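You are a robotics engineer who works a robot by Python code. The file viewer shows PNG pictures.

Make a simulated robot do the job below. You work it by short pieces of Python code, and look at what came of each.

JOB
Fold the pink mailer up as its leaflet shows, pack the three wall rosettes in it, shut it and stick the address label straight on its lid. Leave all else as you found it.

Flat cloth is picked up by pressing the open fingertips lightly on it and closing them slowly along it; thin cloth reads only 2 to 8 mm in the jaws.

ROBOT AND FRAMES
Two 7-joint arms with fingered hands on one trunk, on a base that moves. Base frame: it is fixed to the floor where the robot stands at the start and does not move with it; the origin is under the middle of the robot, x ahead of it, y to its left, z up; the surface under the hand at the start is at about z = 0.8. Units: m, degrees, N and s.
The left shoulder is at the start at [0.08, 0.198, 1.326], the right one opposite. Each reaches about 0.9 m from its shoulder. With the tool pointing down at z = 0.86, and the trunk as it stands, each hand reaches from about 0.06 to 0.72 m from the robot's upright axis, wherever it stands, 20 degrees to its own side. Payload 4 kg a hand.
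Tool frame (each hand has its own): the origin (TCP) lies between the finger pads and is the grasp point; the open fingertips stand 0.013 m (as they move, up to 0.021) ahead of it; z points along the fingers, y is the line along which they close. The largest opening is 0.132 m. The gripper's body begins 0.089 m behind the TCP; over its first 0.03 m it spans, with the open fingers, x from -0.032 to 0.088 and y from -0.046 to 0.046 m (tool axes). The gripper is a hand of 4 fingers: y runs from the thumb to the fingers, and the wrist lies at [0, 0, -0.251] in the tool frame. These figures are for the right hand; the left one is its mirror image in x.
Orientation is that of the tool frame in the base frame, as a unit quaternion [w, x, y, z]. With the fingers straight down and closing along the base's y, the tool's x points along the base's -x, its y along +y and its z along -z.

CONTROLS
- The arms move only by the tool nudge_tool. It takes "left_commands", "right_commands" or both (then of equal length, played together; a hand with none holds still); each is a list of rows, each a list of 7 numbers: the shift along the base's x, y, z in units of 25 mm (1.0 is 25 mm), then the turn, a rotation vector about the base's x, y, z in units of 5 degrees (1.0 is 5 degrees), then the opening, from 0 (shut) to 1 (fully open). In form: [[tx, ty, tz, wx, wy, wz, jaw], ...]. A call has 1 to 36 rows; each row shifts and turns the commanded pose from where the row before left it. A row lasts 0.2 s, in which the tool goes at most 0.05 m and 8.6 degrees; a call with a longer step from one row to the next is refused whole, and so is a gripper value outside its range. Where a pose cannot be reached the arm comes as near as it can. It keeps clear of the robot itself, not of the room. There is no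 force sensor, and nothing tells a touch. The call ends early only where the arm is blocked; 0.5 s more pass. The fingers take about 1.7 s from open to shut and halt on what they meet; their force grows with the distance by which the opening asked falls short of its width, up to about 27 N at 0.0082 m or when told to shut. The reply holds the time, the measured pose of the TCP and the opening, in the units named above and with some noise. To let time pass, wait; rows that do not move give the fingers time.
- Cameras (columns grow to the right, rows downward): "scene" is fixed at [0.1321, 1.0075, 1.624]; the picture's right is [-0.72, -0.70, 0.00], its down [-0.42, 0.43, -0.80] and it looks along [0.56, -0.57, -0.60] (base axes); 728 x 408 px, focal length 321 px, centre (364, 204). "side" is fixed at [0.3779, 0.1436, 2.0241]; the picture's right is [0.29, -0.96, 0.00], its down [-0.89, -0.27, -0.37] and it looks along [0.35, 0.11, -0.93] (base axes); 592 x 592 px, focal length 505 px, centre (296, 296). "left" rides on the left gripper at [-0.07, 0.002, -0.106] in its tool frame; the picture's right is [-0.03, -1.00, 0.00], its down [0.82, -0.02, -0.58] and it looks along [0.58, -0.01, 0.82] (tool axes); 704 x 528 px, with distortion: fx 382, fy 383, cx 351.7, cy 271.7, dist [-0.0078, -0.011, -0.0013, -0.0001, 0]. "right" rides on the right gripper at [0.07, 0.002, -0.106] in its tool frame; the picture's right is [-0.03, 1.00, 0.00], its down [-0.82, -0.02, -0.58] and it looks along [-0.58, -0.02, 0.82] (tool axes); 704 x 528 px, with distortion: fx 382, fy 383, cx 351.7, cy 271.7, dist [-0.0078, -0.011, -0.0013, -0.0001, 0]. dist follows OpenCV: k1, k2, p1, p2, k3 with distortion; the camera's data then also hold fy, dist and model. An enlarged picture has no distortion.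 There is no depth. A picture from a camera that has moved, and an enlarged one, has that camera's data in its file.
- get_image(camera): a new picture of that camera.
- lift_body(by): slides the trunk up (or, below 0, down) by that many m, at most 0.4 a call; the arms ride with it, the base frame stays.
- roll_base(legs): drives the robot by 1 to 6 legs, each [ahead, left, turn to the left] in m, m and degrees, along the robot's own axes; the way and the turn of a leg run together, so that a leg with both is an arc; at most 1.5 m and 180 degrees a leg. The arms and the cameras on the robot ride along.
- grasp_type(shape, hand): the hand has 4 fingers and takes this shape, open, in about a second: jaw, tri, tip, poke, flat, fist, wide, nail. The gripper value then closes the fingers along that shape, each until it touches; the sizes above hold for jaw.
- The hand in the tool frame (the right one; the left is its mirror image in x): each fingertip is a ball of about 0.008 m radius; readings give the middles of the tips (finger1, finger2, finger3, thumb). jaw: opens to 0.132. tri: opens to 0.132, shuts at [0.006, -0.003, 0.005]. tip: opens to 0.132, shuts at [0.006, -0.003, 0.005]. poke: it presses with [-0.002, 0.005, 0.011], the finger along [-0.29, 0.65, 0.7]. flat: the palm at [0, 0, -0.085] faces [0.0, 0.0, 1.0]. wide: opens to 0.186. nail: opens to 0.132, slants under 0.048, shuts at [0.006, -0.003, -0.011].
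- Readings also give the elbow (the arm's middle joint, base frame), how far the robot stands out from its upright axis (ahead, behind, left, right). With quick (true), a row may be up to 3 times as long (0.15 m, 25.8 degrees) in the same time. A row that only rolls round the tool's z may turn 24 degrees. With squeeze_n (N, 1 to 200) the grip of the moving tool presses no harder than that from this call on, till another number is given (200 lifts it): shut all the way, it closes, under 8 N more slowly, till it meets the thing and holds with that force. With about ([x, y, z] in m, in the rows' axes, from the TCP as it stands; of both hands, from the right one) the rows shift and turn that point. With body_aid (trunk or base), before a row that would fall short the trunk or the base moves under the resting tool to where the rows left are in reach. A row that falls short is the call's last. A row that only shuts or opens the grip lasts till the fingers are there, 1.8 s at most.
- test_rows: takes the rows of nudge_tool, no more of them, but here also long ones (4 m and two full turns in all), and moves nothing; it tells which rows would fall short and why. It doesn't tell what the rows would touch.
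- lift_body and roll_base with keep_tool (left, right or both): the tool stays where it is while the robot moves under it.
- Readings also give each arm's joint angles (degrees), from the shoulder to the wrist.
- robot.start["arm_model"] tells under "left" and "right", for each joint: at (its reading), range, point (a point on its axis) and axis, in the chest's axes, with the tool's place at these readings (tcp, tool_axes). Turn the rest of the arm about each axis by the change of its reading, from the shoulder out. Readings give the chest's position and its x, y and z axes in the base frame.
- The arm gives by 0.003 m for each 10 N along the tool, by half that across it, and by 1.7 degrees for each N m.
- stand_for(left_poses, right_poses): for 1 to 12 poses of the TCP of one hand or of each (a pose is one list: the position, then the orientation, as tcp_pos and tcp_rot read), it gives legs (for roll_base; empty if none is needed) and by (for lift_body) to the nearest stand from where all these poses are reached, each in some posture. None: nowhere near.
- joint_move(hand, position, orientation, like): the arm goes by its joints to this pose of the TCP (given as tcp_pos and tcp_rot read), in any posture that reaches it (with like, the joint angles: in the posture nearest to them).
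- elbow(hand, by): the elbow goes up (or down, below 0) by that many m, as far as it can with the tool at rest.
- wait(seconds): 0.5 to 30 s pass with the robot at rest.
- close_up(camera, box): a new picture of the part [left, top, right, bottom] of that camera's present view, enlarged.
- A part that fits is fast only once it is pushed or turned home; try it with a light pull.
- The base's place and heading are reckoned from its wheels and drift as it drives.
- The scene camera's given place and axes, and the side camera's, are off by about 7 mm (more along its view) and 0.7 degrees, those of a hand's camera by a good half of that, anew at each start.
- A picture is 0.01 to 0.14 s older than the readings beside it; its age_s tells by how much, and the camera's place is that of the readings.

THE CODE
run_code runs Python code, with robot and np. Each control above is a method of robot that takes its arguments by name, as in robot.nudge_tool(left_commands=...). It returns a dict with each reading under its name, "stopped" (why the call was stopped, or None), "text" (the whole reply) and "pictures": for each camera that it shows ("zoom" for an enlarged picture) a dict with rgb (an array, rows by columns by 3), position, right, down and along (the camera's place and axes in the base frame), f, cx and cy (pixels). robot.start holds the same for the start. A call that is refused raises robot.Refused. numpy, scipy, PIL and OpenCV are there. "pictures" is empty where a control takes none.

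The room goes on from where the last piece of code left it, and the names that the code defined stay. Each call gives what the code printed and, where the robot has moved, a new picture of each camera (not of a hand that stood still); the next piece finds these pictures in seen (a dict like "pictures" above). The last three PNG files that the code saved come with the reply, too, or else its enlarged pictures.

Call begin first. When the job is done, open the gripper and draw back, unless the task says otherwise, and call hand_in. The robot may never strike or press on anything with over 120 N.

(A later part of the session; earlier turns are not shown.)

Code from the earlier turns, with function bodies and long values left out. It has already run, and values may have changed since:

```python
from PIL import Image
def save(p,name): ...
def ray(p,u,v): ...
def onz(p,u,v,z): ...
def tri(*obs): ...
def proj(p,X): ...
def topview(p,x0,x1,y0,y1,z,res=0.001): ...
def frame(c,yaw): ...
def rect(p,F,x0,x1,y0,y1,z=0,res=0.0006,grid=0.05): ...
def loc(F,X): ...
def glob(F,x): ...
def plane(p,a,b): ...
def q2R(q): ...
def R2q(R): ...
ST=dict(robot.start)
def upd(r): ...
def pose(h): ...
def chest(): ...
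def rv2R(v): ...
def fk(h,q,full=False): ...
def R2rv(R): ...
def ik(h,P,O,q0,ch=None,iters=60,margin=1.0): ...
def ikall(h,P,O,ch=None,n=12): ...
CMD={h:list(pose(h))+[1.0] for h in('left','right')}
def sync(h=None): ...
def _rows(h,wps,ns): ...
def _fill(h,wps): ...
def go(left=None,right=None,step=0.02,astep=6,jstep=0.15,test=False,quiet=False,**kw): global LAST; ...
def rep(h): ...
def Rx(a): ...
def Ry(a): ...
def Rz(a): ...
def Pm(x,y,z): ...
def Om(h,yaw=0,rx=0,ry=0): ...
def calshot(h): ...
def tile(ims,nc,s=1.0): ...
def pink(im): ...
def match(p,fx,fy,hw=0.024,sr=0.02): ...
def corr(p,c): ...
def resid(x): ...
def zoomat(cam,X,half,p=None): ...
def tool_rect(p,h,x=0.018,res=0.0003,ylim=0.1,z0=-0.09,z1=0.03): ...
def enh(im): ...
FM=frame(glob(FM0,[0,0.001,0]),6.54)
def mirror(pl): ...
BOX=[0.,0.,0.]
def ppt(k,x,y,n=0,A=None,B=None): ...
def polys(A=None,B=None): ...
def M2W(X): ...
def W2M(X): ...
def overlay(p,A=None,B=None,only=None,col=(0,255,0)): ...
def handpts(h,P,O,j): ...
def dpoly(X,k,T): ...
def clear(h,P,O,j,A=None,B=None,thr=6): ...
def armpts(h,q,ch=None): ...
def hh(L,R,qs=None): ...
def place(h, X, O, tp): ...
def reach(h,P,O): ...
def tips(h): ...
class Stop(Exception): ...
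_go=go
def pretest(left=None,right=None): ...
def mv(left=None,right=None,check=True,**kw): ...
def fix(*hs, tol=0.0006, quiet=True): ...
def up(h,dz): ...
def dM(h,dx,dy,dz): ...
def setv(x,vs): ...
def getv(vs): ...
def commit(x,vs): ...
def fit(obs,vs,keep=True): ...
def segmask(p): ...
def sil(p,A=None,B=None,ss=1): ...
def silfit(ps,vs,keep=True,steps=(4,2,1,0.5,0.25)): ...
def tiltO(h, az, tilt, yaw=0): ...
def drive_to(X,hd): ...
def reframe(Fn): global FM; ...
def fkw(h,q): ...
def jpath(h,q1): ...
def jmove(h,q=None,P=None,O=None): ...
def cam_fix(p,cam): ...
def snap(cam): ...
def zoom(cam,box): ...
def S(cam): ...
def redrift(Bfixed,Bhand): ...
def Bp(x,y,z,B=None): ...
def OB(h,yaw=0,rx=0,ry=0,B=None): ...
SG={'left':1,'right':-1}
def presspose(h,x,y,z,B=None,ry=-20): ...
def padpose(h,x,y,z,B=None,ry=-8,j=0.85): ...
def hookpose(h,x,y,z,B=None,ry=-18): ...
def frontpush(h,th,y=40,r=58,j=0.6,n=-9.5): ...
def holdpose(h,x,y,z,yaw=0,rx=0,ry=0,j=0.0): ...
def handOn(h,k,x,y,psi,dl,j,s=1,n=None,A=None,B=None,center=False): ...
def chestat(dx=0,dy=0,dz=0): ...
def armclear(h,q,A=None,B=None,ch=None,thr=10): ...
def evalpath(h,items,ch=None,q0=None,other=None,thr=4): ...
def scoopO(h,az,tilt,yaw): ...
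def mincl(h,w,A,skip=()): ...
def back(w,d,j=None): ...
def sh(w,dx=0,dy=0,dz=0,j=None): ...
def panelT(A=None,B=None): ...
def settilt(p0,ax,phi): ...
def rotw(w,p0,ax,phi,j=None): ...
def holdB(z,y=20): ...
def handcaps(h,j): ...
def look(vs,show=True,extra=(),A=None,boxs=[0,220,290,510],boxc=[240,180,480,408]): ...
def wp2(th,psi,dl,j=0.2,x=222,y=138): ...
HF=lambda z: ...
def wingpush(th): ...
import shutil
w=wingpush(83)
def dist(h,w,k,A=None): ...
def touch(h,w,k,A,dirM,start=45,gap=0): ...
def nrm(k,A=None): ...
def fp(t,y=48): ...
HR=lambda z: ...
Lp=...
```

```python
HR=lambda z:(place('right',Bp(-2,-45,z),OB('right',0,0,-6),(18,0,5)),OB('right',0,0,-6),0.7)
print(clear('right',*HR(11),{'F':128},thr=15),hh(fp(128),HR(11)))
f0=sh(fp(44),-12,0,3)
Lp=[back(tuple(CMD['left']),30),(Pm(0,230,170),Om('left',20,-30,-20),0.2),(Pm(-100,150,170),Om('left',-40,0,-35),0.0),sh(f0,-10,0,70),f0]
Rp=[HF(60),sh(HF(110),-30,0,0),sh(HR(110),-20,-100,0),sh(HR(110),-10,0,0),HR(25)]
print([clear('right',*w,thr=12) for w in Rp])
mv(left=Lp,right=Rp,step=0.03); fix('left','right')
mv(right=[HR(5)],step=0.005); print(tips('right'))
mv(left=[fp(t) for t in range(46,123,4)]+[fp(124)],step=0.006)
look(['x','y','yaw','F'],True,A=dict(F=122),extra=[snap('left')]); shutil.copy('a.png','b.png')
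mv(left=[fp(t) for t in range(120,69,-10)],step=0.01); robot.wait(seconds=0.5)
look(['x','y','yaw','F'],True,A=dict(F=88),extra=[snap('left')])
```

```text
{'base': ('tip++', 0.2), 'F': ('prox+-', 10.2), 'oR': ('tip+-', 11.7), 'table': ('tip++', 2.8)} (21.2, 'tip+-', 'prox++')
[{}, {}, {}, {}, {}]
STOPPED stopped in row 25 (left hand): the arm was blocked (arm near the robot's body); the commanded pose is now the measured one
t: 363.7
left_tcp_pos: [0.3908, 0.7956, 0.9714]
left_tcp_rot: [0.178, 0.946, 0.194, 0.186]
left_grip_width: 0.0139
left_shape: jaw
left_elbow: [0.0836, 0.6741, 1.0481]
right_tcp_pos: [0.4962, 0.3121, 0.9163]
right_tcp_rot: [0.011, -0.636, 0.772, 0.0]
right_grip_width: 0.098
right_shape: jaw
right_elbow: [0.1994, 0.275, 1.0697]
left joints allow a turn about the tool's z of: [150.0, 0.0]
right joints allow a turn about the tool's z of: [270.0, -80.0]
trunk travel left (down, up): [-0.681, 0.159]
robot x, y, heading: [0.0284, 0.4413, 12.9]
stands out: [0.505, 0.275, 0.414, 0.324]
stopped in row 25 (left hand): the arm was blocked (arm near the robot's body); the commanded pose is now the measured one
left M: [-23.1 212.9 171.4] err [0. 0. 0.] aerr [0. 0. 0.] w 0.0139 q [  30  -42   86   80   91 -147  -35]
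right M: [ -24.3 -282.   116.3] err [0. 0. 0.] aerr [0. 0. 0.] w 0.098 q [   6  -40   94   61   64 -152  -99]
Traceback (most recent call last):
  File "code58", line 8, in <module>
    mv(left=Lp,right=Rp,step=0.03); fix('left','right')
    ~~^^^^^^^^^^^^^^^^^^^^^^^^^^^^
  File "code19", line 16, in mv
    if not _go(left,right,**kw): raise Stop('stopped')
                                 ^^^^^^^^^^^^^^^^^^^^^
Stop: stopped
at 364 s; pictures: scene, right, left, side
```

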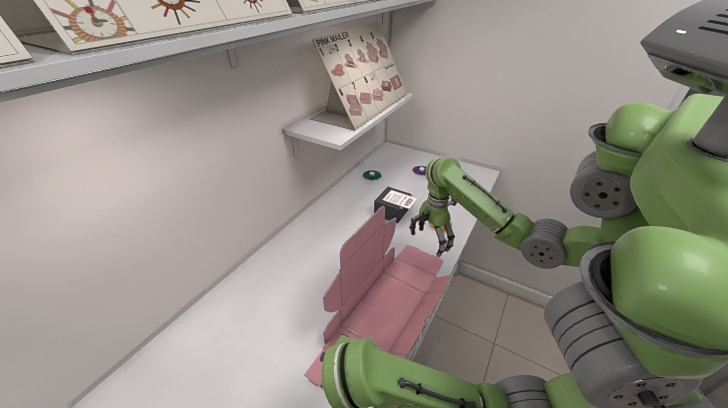

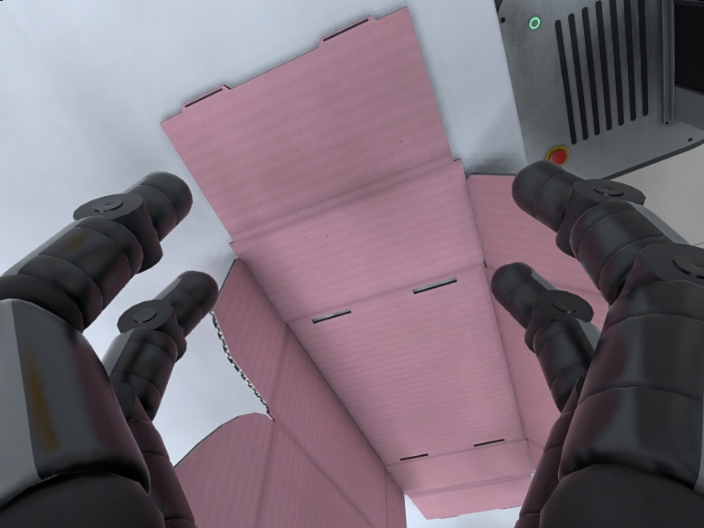

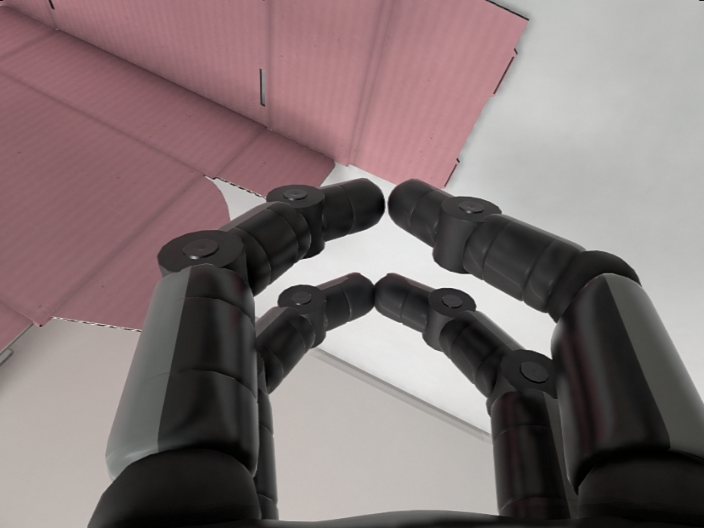

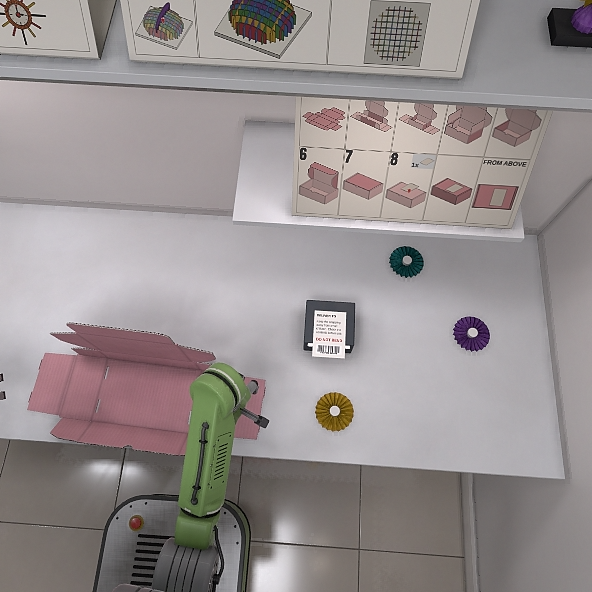

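```python
r=upd(robot.roll_base(legs=[[-0.075,0,0]],keep_tool='both')); print(r['stopped'],r['robot x, y, heading'])
r=upd(robot.lift_body(by=0.04,keep_tool='both')); upd(robot.wait(seconds=1.5)); sync(); rep('left'); rep('right'); print(W2M(chest()[0]))
def realign(vs=('x','y','yaw'),hands=('left','right'),show=False):
    look(list(vs),False); B1=list(BOX); ps=[snap(h) for h in hands]; silfit(ps,['x','y','yaw']); redrift(B1,list(BOX))
    if show: tile([overlay(p) for p in ps],2).save('a.png')
realign(show=True)
```

```text
None [-0.0431, 0.4277, 12.8]
left M: [-23.9 212.1 170.5] err [0. 0. 0.] aerr [0. 0. 0.] w 0.019 q [  24  -24   80   66   81 -137  -40]
right M: [ -27.6 -282.5  114.9] err [0. 0. 0.] aerr [0. 0. 0.] w 0.098 q [   5  -17   83   46   58 -144 -104]
[-527.2993  -52.2406  481.9   ]
{'x': 11.2, 'y': -56.5, 'yaw': -3.5} 3315
{'x': 13.0, 'y': -57.5, 'yaw': -2.9} 5196
at 370 s; pictures: scene, left, side, a.png
```

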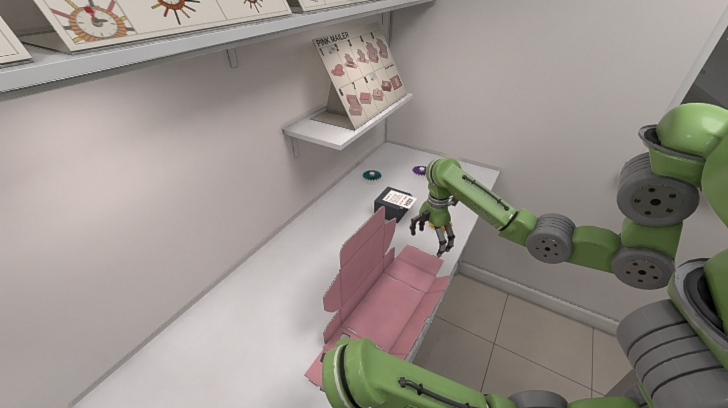

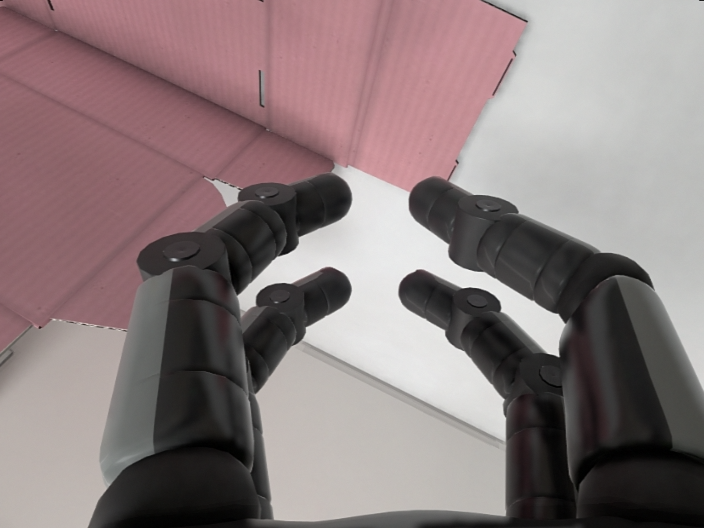

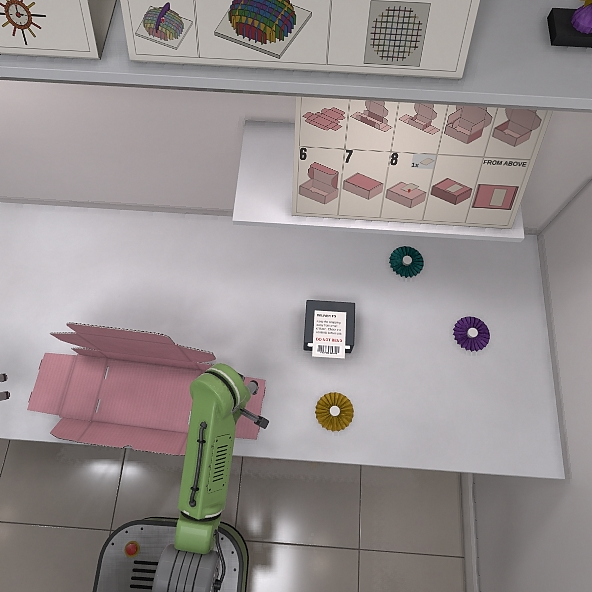

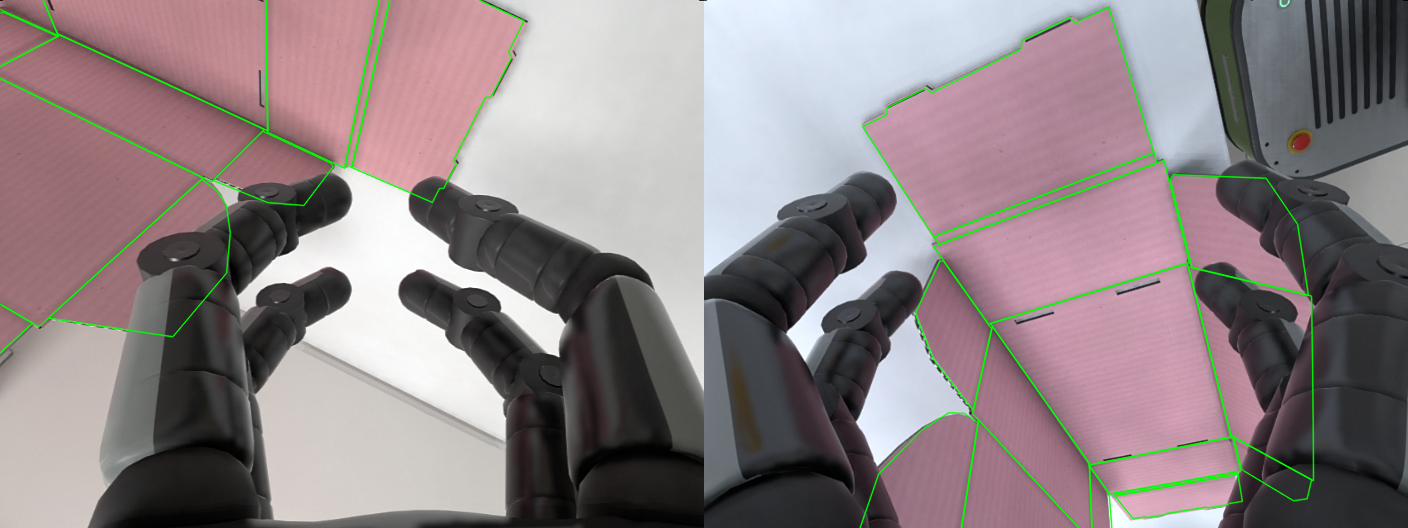

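```python
f0=sh(fp(44),-12,0,3)
Lp=[(Pm(-100,130,140),Om('left',-40,0,-35),0.0),sh(f0,-10,0,60),f0]
Rp=[sh(HR(110),-20,-100,0),sh(HR(110),-10,0,0),HR(25)]
mv(left=Lp,right=Rp,step=0.02); fix('left','right')
mv(right=[HR(5)],step=0.005); print(tips('right'))
mv(left=[fp(t) for t in range(46,123,4)]+[fp(124)],step=0.006)
look(['x','y','yaw','F'],True,A=dict(F=122),extra=[snap('left')]); shutil.copy('a.png','b.png')
mv(left=[fp(t) for t in range(120,69,-10)],step=0.01); robot.wait(seconds=0.5)
look(['x','y','yaw','F'],True,A=dict(F=88),extra=[snap('left')])
```

```text
left M: [-139.9   -0.8   31.1] err [-1.6  1.5  0.6] aerr [ 0.   0.4 -0.1] w 0.0 q [ -52  -46   30  113  -23  -73 -102]
right M: [  25.3 -103.1   32.6] err [-0.7  0.1  0.7] aerr [-0.2  0.   0.1] w 0.0906 q [ -18   -2   71   30   35 -114  -32]
right M: [  27.9 -101.4   18.9] err [1.9 1.8 7. ] aerr [ 0.5 -0.2  0.3] w 0.0915 q [ -18   -1   68   30   34 -111  -33]
[[  12.9551  -48.1019   13.1663]
 [  48.5733  -48.182    17.11  ]
 [  44.6816 -156.5959   14.1529]
 [   7.0069 -154.9288   11.3011]]
left M: [-40.9  -6.7  62.4] err [-0.3  0.   1.7] aerr [-0.4 -0.9  0.1] w 0.0 q [ -32  -32   40  102    2  -82 -127]
{'x': 16.2, 'y': -56.8, 'yaw': -3.8, 'F': 118.8} 12081
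left M: [-95.6  -3.2  55.6] err [ 1.5 -2.   0.4] aerr [-0.3 -0.7  0.2] w 0.0 q [ -41  -42   35  110  -13  -73 -118]
{'x': 16.2, 'y': -56.5, 'yaw': -4.1, 'F': 79.0} 23920
at 387 s; pictures: scene, right, left, side, b.png, a.png
```

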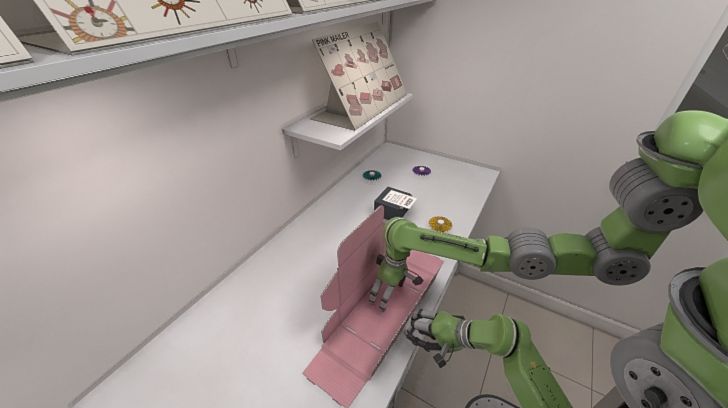

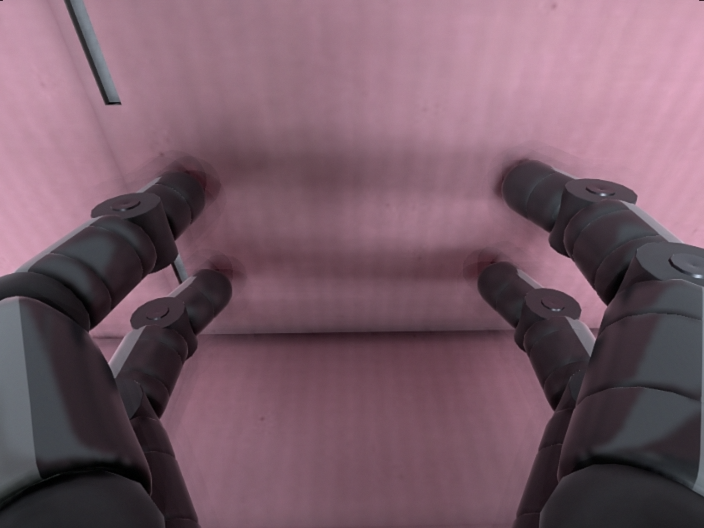

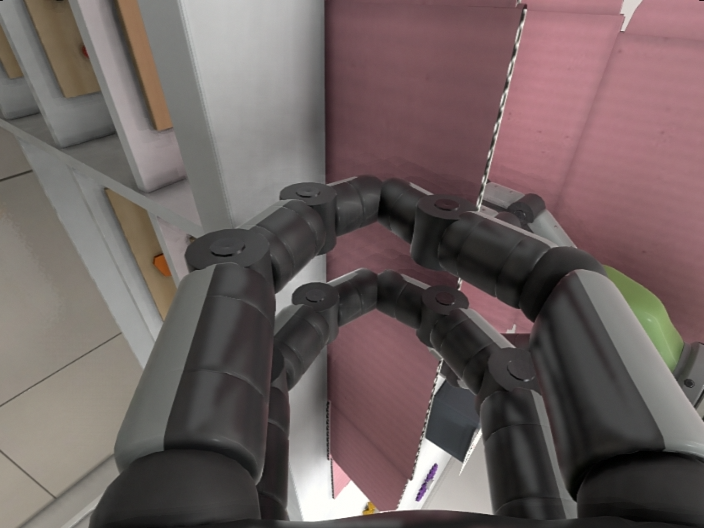

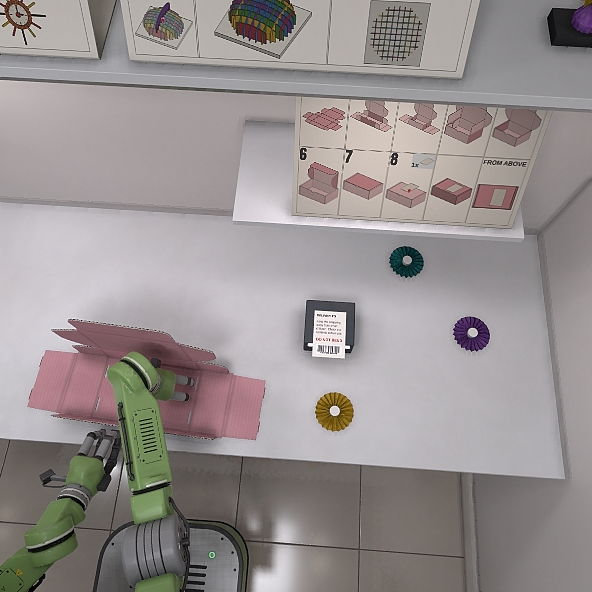

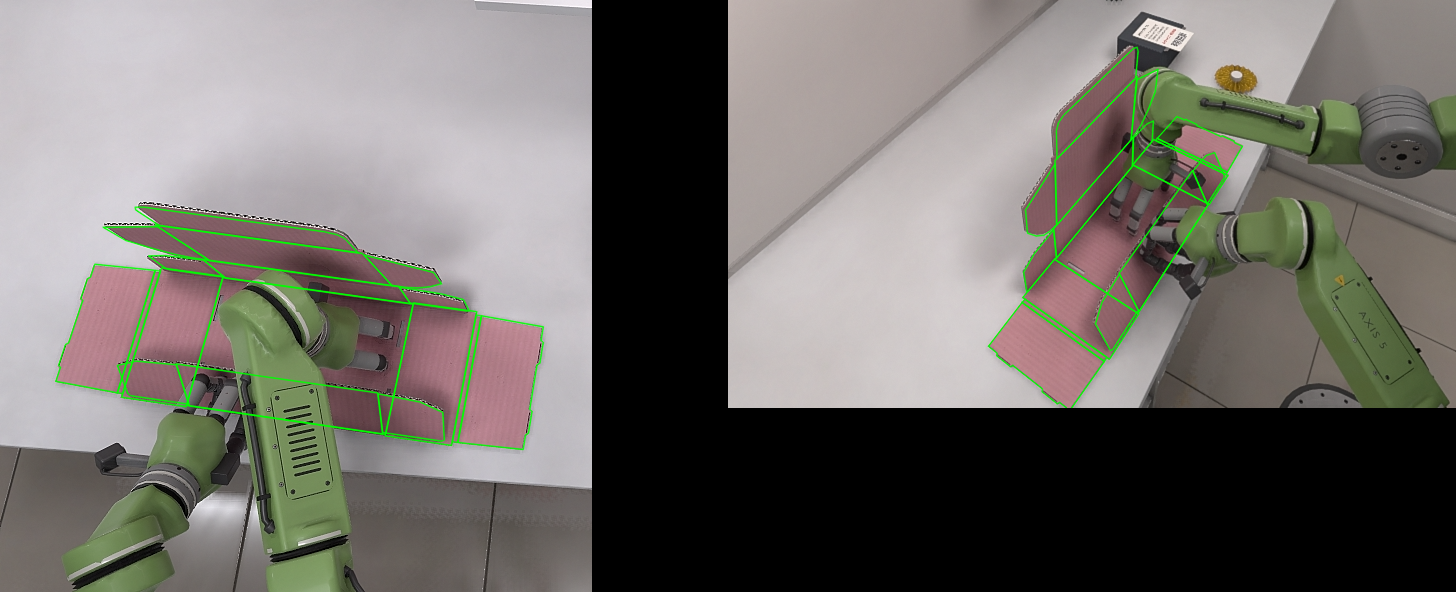

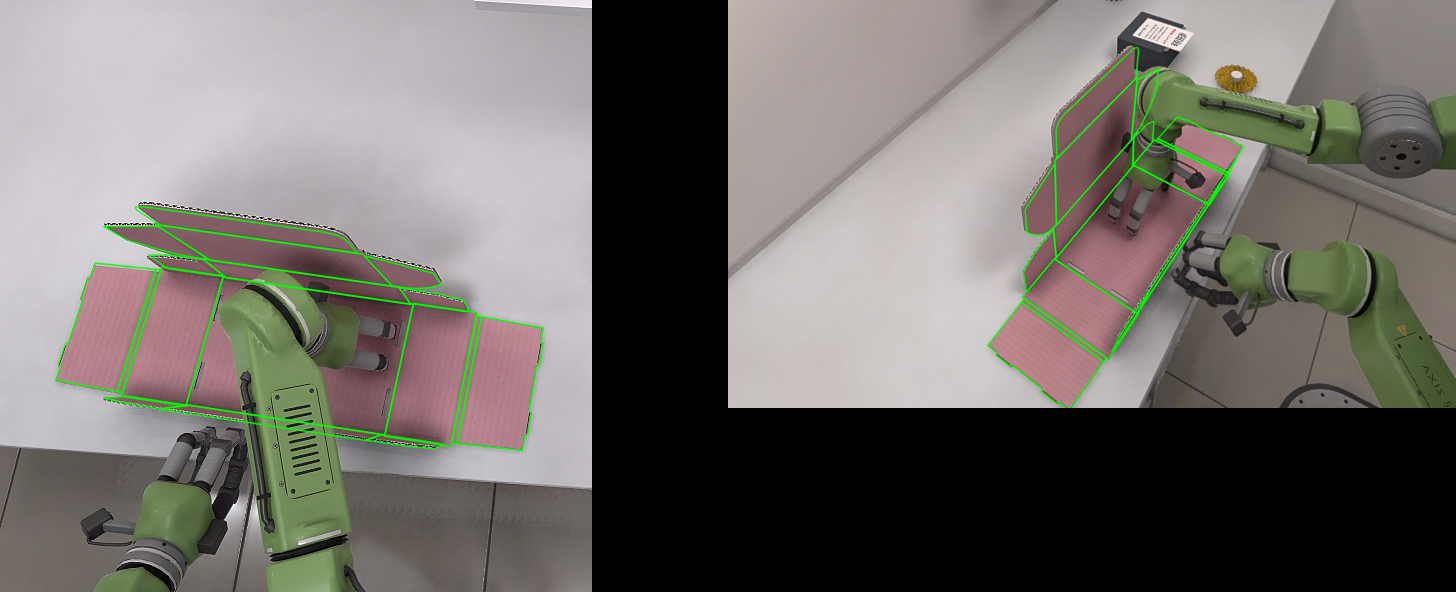

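```python
BOX[:]=[16.2,-56.7,-3.9]
print(clear('right',*pose('right'),0.7,{'F':130},thr=15),hh(fp(131),(*pose('right'),0.7)))
mv(left=[fp(t) for t in range(76,130,4)]+[fp(130)],step=0.008)
look(['x','y','yaw','F'],False,A=dict(F=128))
mv(left=[fp(t) for t in range(120,69,-10)],step=0.01); robot.wait(seconds=0.5)
look(['x','y','yaw','F'],True,A=dict(F=88)); p=snap('left'); Image.fromarray(overlay(p)).save('b.png')
```

```text
{'base': ('tip+-', 1.2), 'F': ('prox++', 7.5), 'oR': ('tip+-', 13.8), 'table': ('tip+-', 3.8)} (17.2, 'tip+-', 'prox++')
left M: [-31.2  -5.   59.5] err [-1.   0.4  2.1] aerr [-0.1 -0.7  0.3] w 0.0 q [ -30  -31   40   99    2  -79 -130]
{'x': 17.7, 'y': -56.7, 'yaw': -4.0, 'F': 133.0} 4957
left M: [-94.7  -0.   57.9] err [0.8 0.7 2.7] aerr [-0.1 -0.4  0.3] w 0.0 q [ -41  -43   36  109  -13  -72 -118]
{'x': 17.7, 'y': -56.7, 'yaw': -4.0, 'F': 92.0} 4672
at 393 s; pictures: scene, side, a.png, b.png
```

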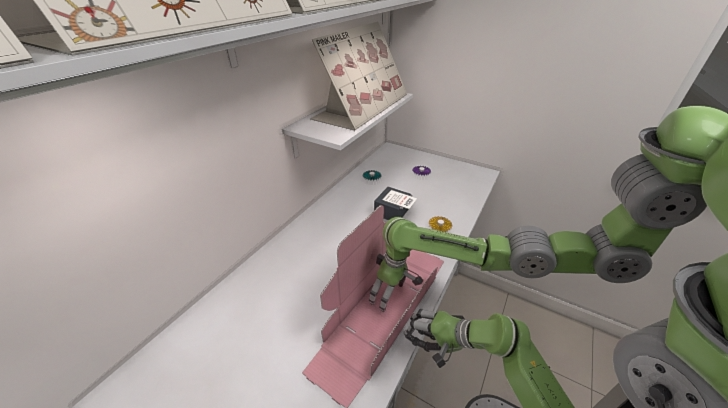

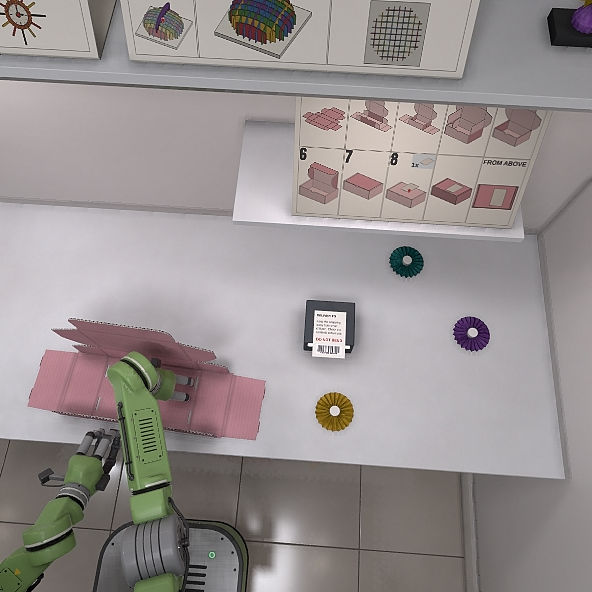

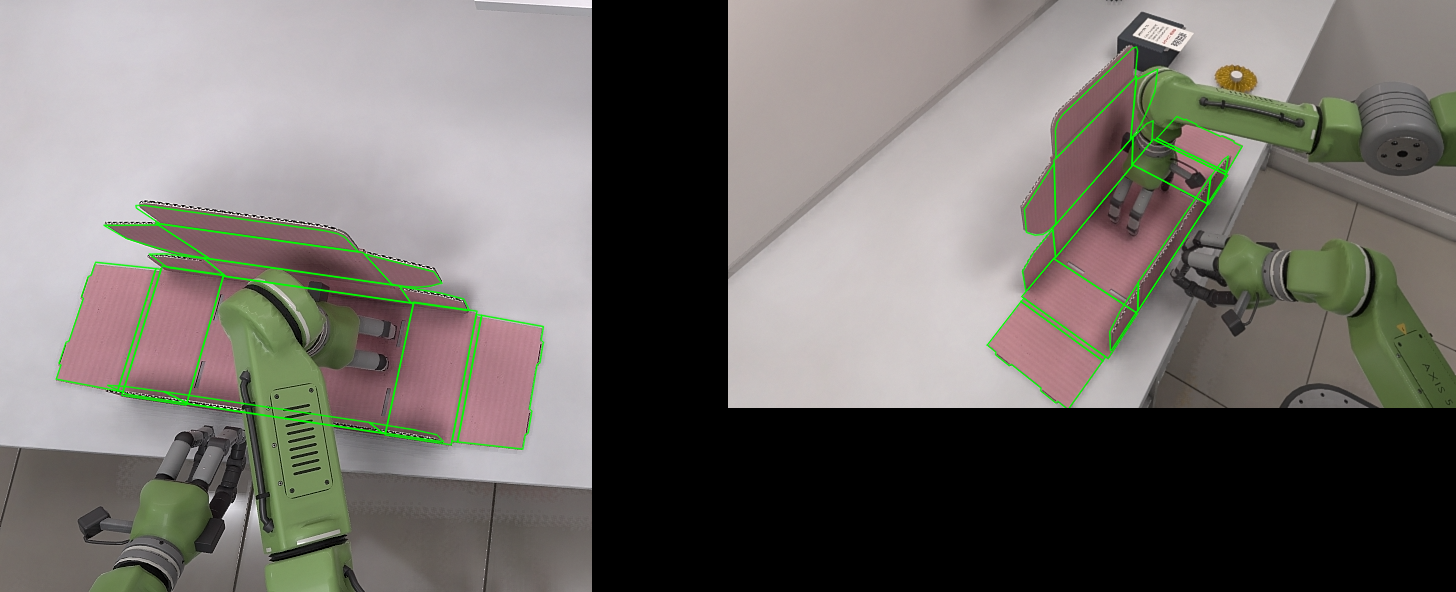

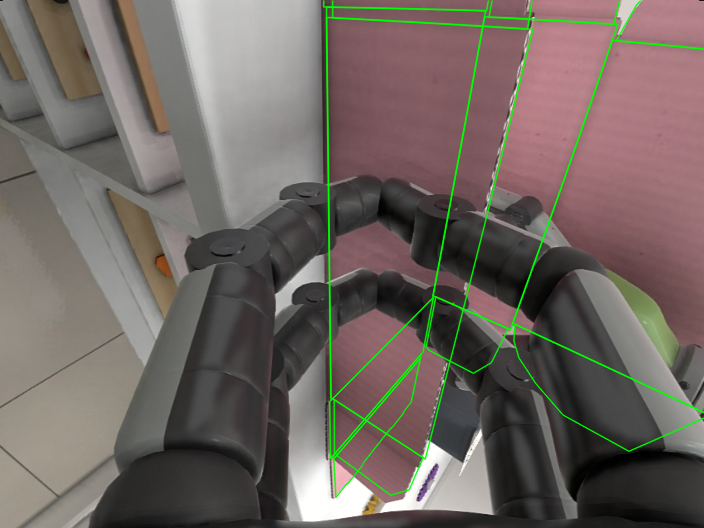

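```python
def sideO(h,tilt,B=None,az=0): return OB(h,90*SG[h],-tilt*SG[h],0,B) if az==0 else FM[1]@Rz(az*SG[h])@FM[1].T@OB(h,90*SG[h],-tilt*SG[h],0,B)
def sidepose(h,x,y,z,tilt,j,tp=(0,0,5),az=0):
    O=sideO(h,tilt,az=az); return (place(h,Bp(x,y*SG[h],z),O,tp),O,j)
Lp=[sh(fp(70),-25,0,50),(Pm(-130,130,130),OB('left',-20,0,-25),0.5),(Pm(-40,200,110),OB('left',45,-25,-10),1.0),sidepose('left',0,235,80,55,1.0)]
Rp=[HR(60),sh(HR(115),-10,0,0),(Pm(-30,-260,130),OB('right',-45,20,-5),1.0),sidepose('right',0,235,80,55,1.0)]
print([clear('left',*w,thr=12) for w in Lp],[clear('right',*w,thr=12) for w in Rp])
mv(left=Lp,right=Rp,step=0.02); fix('left','right')
for h in SG: upd(robot.grasp_type(shape='wide',hand=h)); CMD[h][2]=1.0
WT=[]
for j in(1,0.9,0.75,0.6,0.45,0.3,0.15):
    mv(left=[(None,None,j)],right=[(None,None,j)],jstep=1,quiet=True,check=False); upd(robot.wait(seconds=0.5))
    t=np.array(ST['left_fingertips']+ST['right_fingertips'])*1000; WT.append((j,np.abs(t[:,1]).mean(),t[:,2].mean())); print(np.round(WT[-1],2),ST['left_grip_width'])
    if j==1: p1=snap('left'); p2=snap('right')
tile([overlay(p1),overlay(p2)],2).save('a.png')
```

```text
[{}, {}, {}, {}] [{}, {}, {}, {}]
STOPPED stopped in row 22 (left hand): the arm was blocked (arm near the robot's body); the commanded pose is now the measured one
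t: 398.4
left_tcp_pos: [0.3296, 0.7166, 0.924]
left_tcp_rot: [0.036, 0.984, 0.083, 0.154]
left_grip_width: 0.0937
left_shape: jaw
left_elbow: [-0.0097, 0.6416, 1.0187]
right_tcp_pos: [0.497, 0.4478, 0.9226]
right_tcp_rot: [0.023, 0.048, 0.997, 0.063]
right_grip_width: 0.1095
right_shape: jaw
right_elbow: [0.2062, 0.3045, 1.1026]
left joints allow a turn about the tool's z of: [150.0, -40.0]
right joints allow a turn about the tool's z of: [180.0, -180.0]
trunk travel left (down, up): [-0.668, 0.172]
robot x, y, heading: [-0.0428, 0.4278, 12.7]
stands out: [0.584, 0.275, 0.29, 0.275]
stopped in row 22 (left hand): the arm was blocked (arm near the robot's body); the commanded pose is now the measured one
left M: [-99.8 148.9 124. ] err [0. 0. 0.] aerr [0. 0. 0.] w 0.0937 q [   6  -44   78   91   61 -138  -43]
right M: [   5.7 -149.7  122.6] err [0. 0. 0.] aerr [0. 0. 0.] w 0.1095 q [  -9  -11   91   30   54 -132  -13]
Traceback (most recent call last):
  File "code62", line 8, in <module>
    mv(left=Lp,right=Rp,step=0.02); fix('left','right')
    ~~^^^^^^^^^^^^^^^^^^^^^^^^^^^^
  File "code19", line 16, in mv
    if not _go(left,right,**kw): raise Stop('stopped')
                                 ^^^^^^^^^^^^^^^^^^^^^
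Stop: stopped
at 398 s; pictures: scene, right, left, side
```

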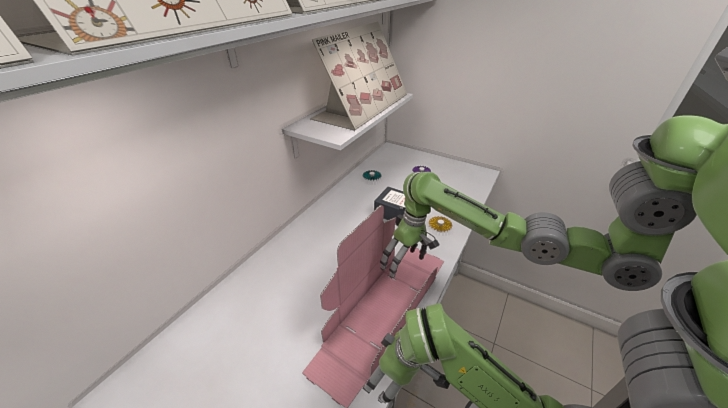

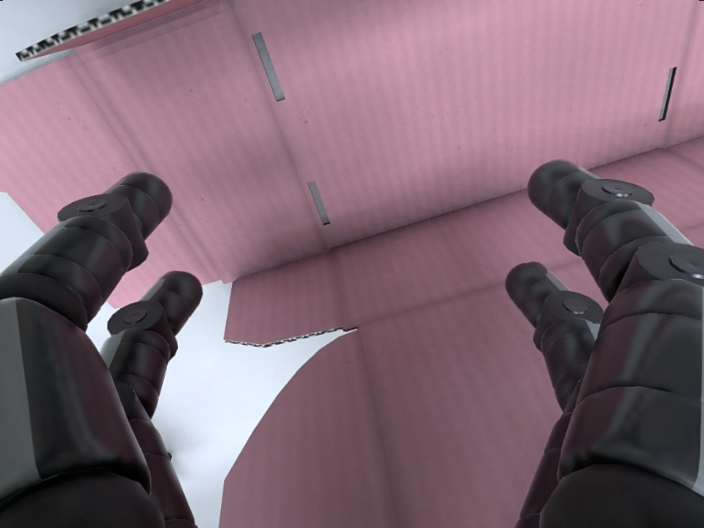

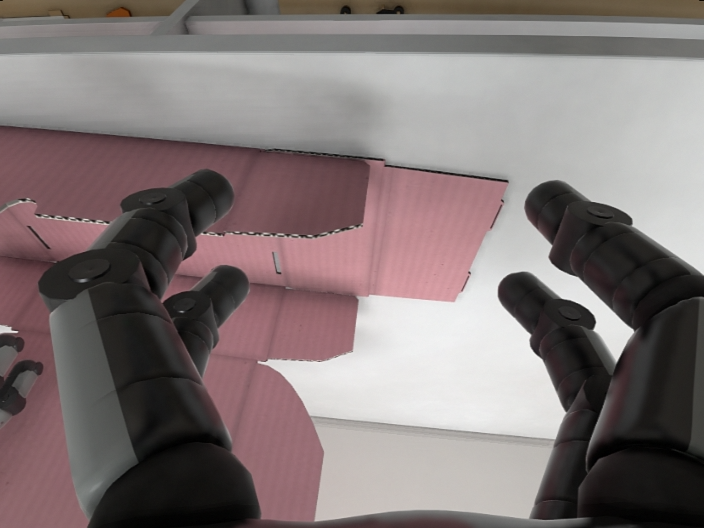

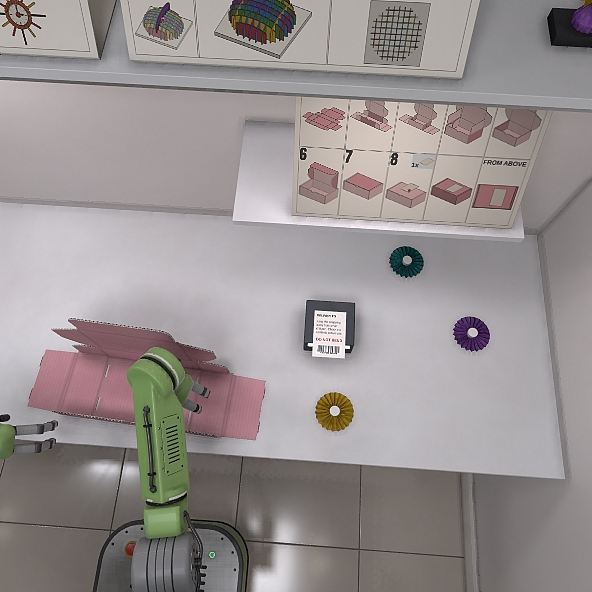

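```python
r=upd(robot.lift_body(by=0.08,keep_tool='both')); upd(robot.wait(seconds=1)); sync(); rep('left'); rep('right'); print(W2M(chest()[0]))
def wristinfo(h,P,O):
    c,Rc=chest(); w=Rc.T@(P-0.251*O[:,2]-c)-np.array([0.077,0.197*SG[h],0])
    return np.linalg.norm(w),np.degrees(np.arctan2(w[1]*SG[h],w[0]))
def guard(left=None,right=None):
    for h,wps in(('left',left),('right',right)):
        if wps is None: continue
        P,O,j=CMD[h]
        for i,(P1,O1,j1) in enumerate(_fill(h,wps)):
            for t in(0.33,0.66,1):
                d,az=wristinfo(h,P+(P1-P)*t,rv2R(R2rv(O1@O.T)*t)@O)
                if az>-12 and d<0.355 and d<wristinfo(h,*CMD[h][:2])[0]-0.002: print('GUARD',h,i,round(d,3),round(az)); return False
            P,O=P1,O1
    return True
def mv(left=None,right=None,check=True,**kw):
    if check:
        if not guard(left,right): raise Stop('guard')
        ok,t=pretest(left,right)
        if not ok: print(t); raise Stop('unreachable')
    if not _go(left,right,**kw): raise Stop('stopped')
print(wristinfo('left',*pose('left')))
Lp=[(Pm(-20,170,110),OB('left',20,-15,-5),1.0),(Pm(10,190,100),OB('left',60,-35,0),1.0),sidepose('left',0,235,80,55,1.0)]
Rp=[(Pm(-10,-230,120),OB('right',-20,10,-5),1.0),(Pm(-10,-280,110),OB('right',-60,35,0),1.0),sidepose('right',0,235,80,55,1.0)]
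print([clear('left',*w,thr=12) for w in Lp],[clear('right',*w,thr=12) for w in Rp],[wristinfo('left',*w[:2]) for w in Lp])
mv(left=Lp,right=Rp,step=0.02); fix('left','right')
for h in SG: upd(robot.grasp_type(shape='wide',hand=h)); CMD[h][2]=1.0
WT=[]
for j in(1,0.9,0.75,0.6,0.45,0.3,0.15):
    mv(left=[(None,None,j)],right=[(None,None,j)],jstep=1,quiet=True,check=False); upd(robot.wait(seconds=0.5))
    t=np.array(ST['left_fingertips']+ST['right_fingertips'])*1000; WT.append((j,np.abs(t[:,1]).mean(),t[:,2].mean())); print(np.round(WT[-1],2),ST['left_grip_width'])
    if j==1: p1=snap('left'); p2=snap('right')
tile([overlay(p1),overlay(p2)],2).save('a.png')
```

```text
left M: [-99.6 148.9 122.6] err [0. 0. 0.] aerr [0. 0. 0.] w 0.0945 q [   6  -46   78   90   57 -132  -47]
right M: [   6.3 -148.8  121.9] err [0. 0. 0.] aerr [0. 0. 0.] w 0.11 q [  -9  -12   90   30   52 -129  -15]
[-527.4745  -51.1779  473.2   ]
(np.float64(0.3018000695559539), np.float64(5.920368438471001))
[{}, {}, {}] [{}, {}, {}] [(np.float64(0.44088841887733954), np.float64(11.923894625011071)), (np.float64(0.5342739061333297), np.float64(21.35409070732588)), (np.float64(0.6071079825297949), np.float64(25.37851044039141))]
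left M: [ 35.4 183.1  83. ] err [1.1 1.2 0.1] aerr [-0.   0.1 -0.2] w 0.1322 q [  26   31   49    1  101 -139   27]
right M: [   1.8 -295.1   84.3] err [0.7 0.1 1.4] aerr [0.2 0.2 0.1] w 0.1317 q [  30   10   72    1  102 -137   31]
[  1.   101.45 -12.66] 0.1851
[ 0.9  91.7  -6.61] 0.1676
[ 0.75 78.05  3.19] 0.1352
[ 0.6  63.85  5.1 ] 0.1108
[ 0.45 49.49  5.64] 0.0825
[ 0.3  35.64  5.05] 0.0554
[ 0.15 21.96  5.38] 0.0279
at 423 s; pictures: scene, right, left, side, a.png
```

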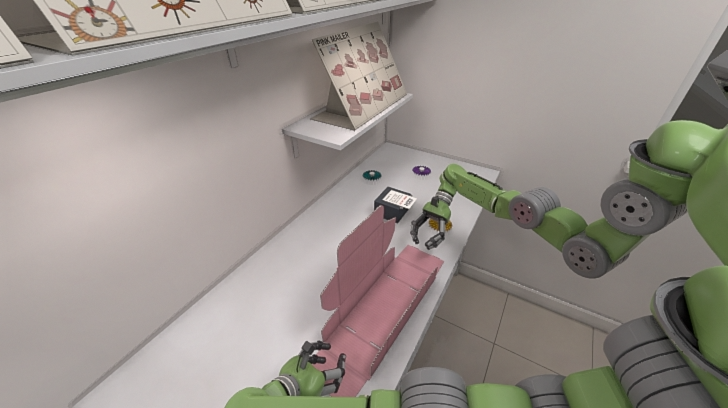

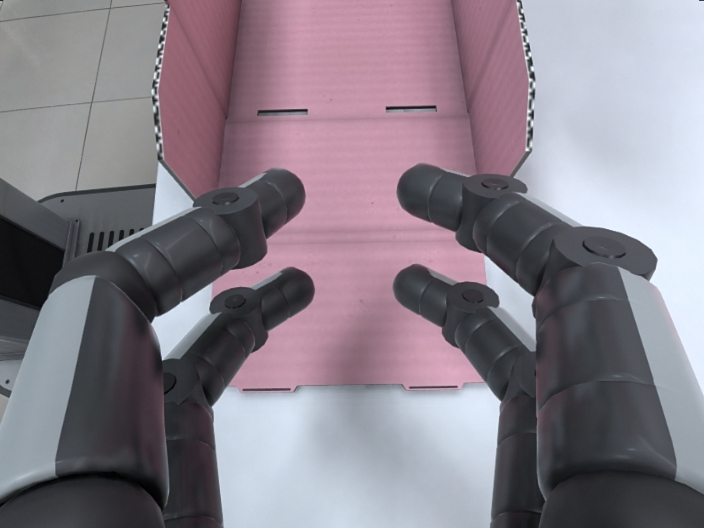

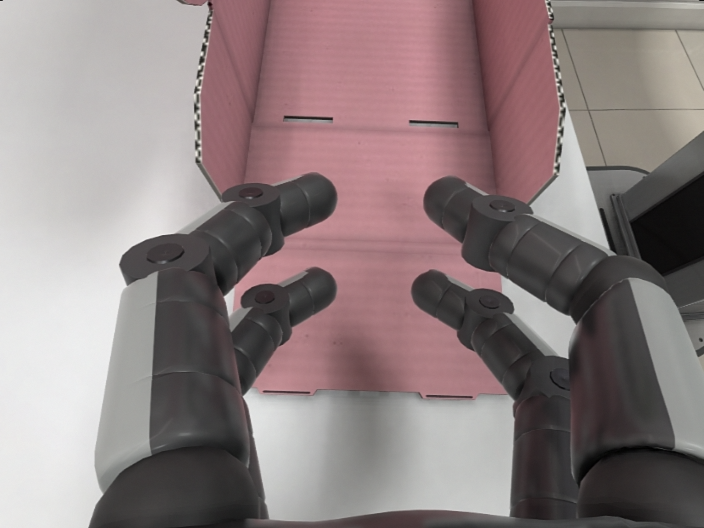

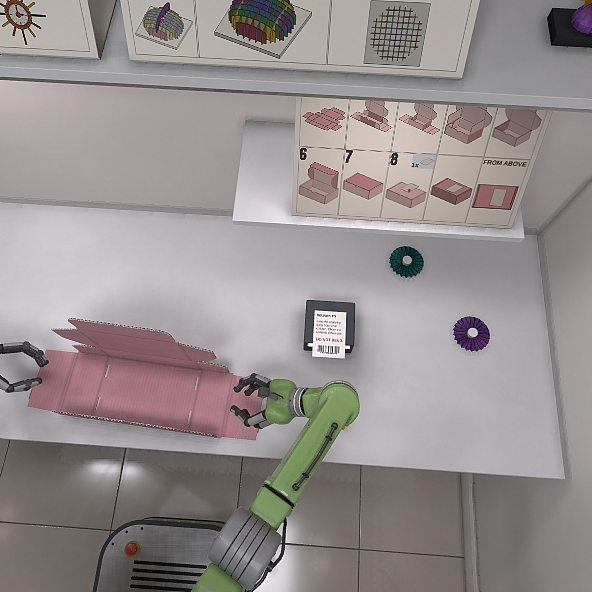

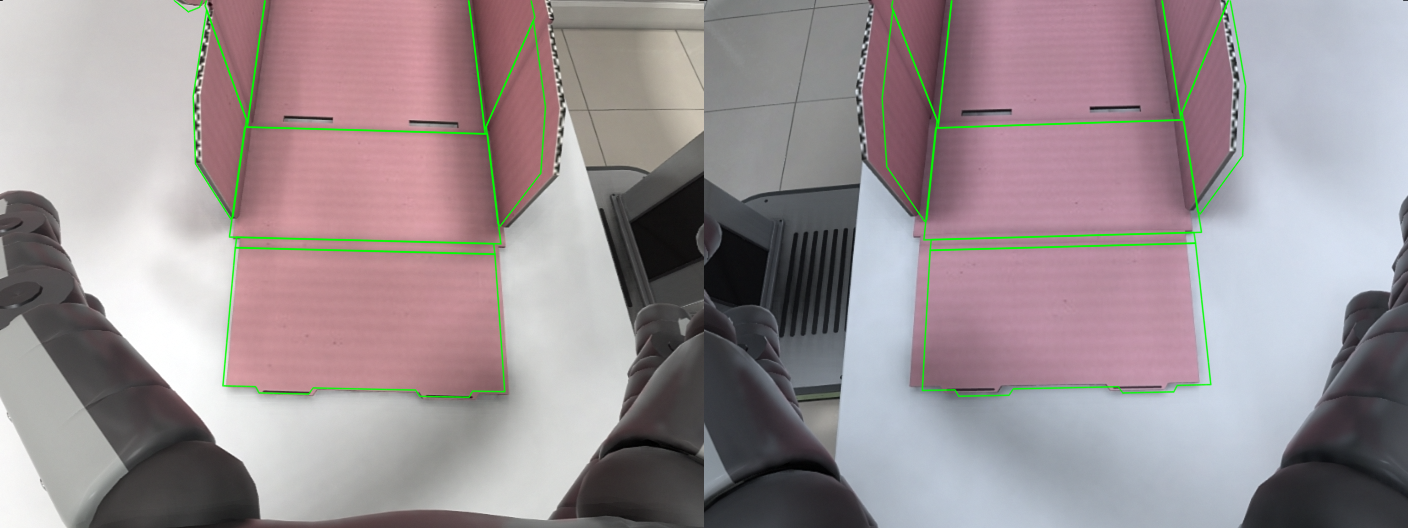

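```python
B1=list(BOX)
obs=[(p1,('eFL',-135,187),(556,176)),(p1,('eFL',-148,162),(562,112)),(p1,('eBL',135,187),(198,161)),(p1,('eBL',148,162),(197,96)),(p1,('iL',71.5,277.5),(225,386)),(p1,('iL',-71.5,277.5),(509,394)),(p1,('oL',-78.5,195.5),(505,247)),(p1,('oL',78.5,195.5),(231,238)),
(p2,('eFR',-135,-187),(864-704,157)),(p2,('eFR',-148,-162),(858-704,92)),(p2,('eBR',135,-187),(1233-704,151)),(p2,('eBR',148,-162),(1237-704,85)),(p2,('iR',71.5,-277.5),(1199-704,382)),(p2,('iR',-71.5,-277.5),(910-704,387)),(p2,('oR',-78.5,-195.5),(914-704,236))]
fit(obs,['x','y','yaw','F','B','eFL','eBL','eFR','eBR']); redrift(B1,list(BOX))
print(W2M(chest()[0]),ST['trunk travel left (down, up)'])
tile([overlay(p1),overlay(p2)],2).save('a.png')
```

```text
{'x': 14.1, 'y': -55.0, 'yaw': -4.4, 'F': 88.6, 'B': 88.4, 'eFL': -0.8, 'eBL': 0.0, 'eFR': -1.3, 'eBR': -0.9} res mm [1.2 1.1 3.6 1.5 1.  1.8 0.5 1.4 5.6 2.7 3.  0.8 1.3 0.9 0.6]
[-524.7273  -53.1152  450.4   ] [-0.66, 0.18]
at 423 s; pictures: a.png
```

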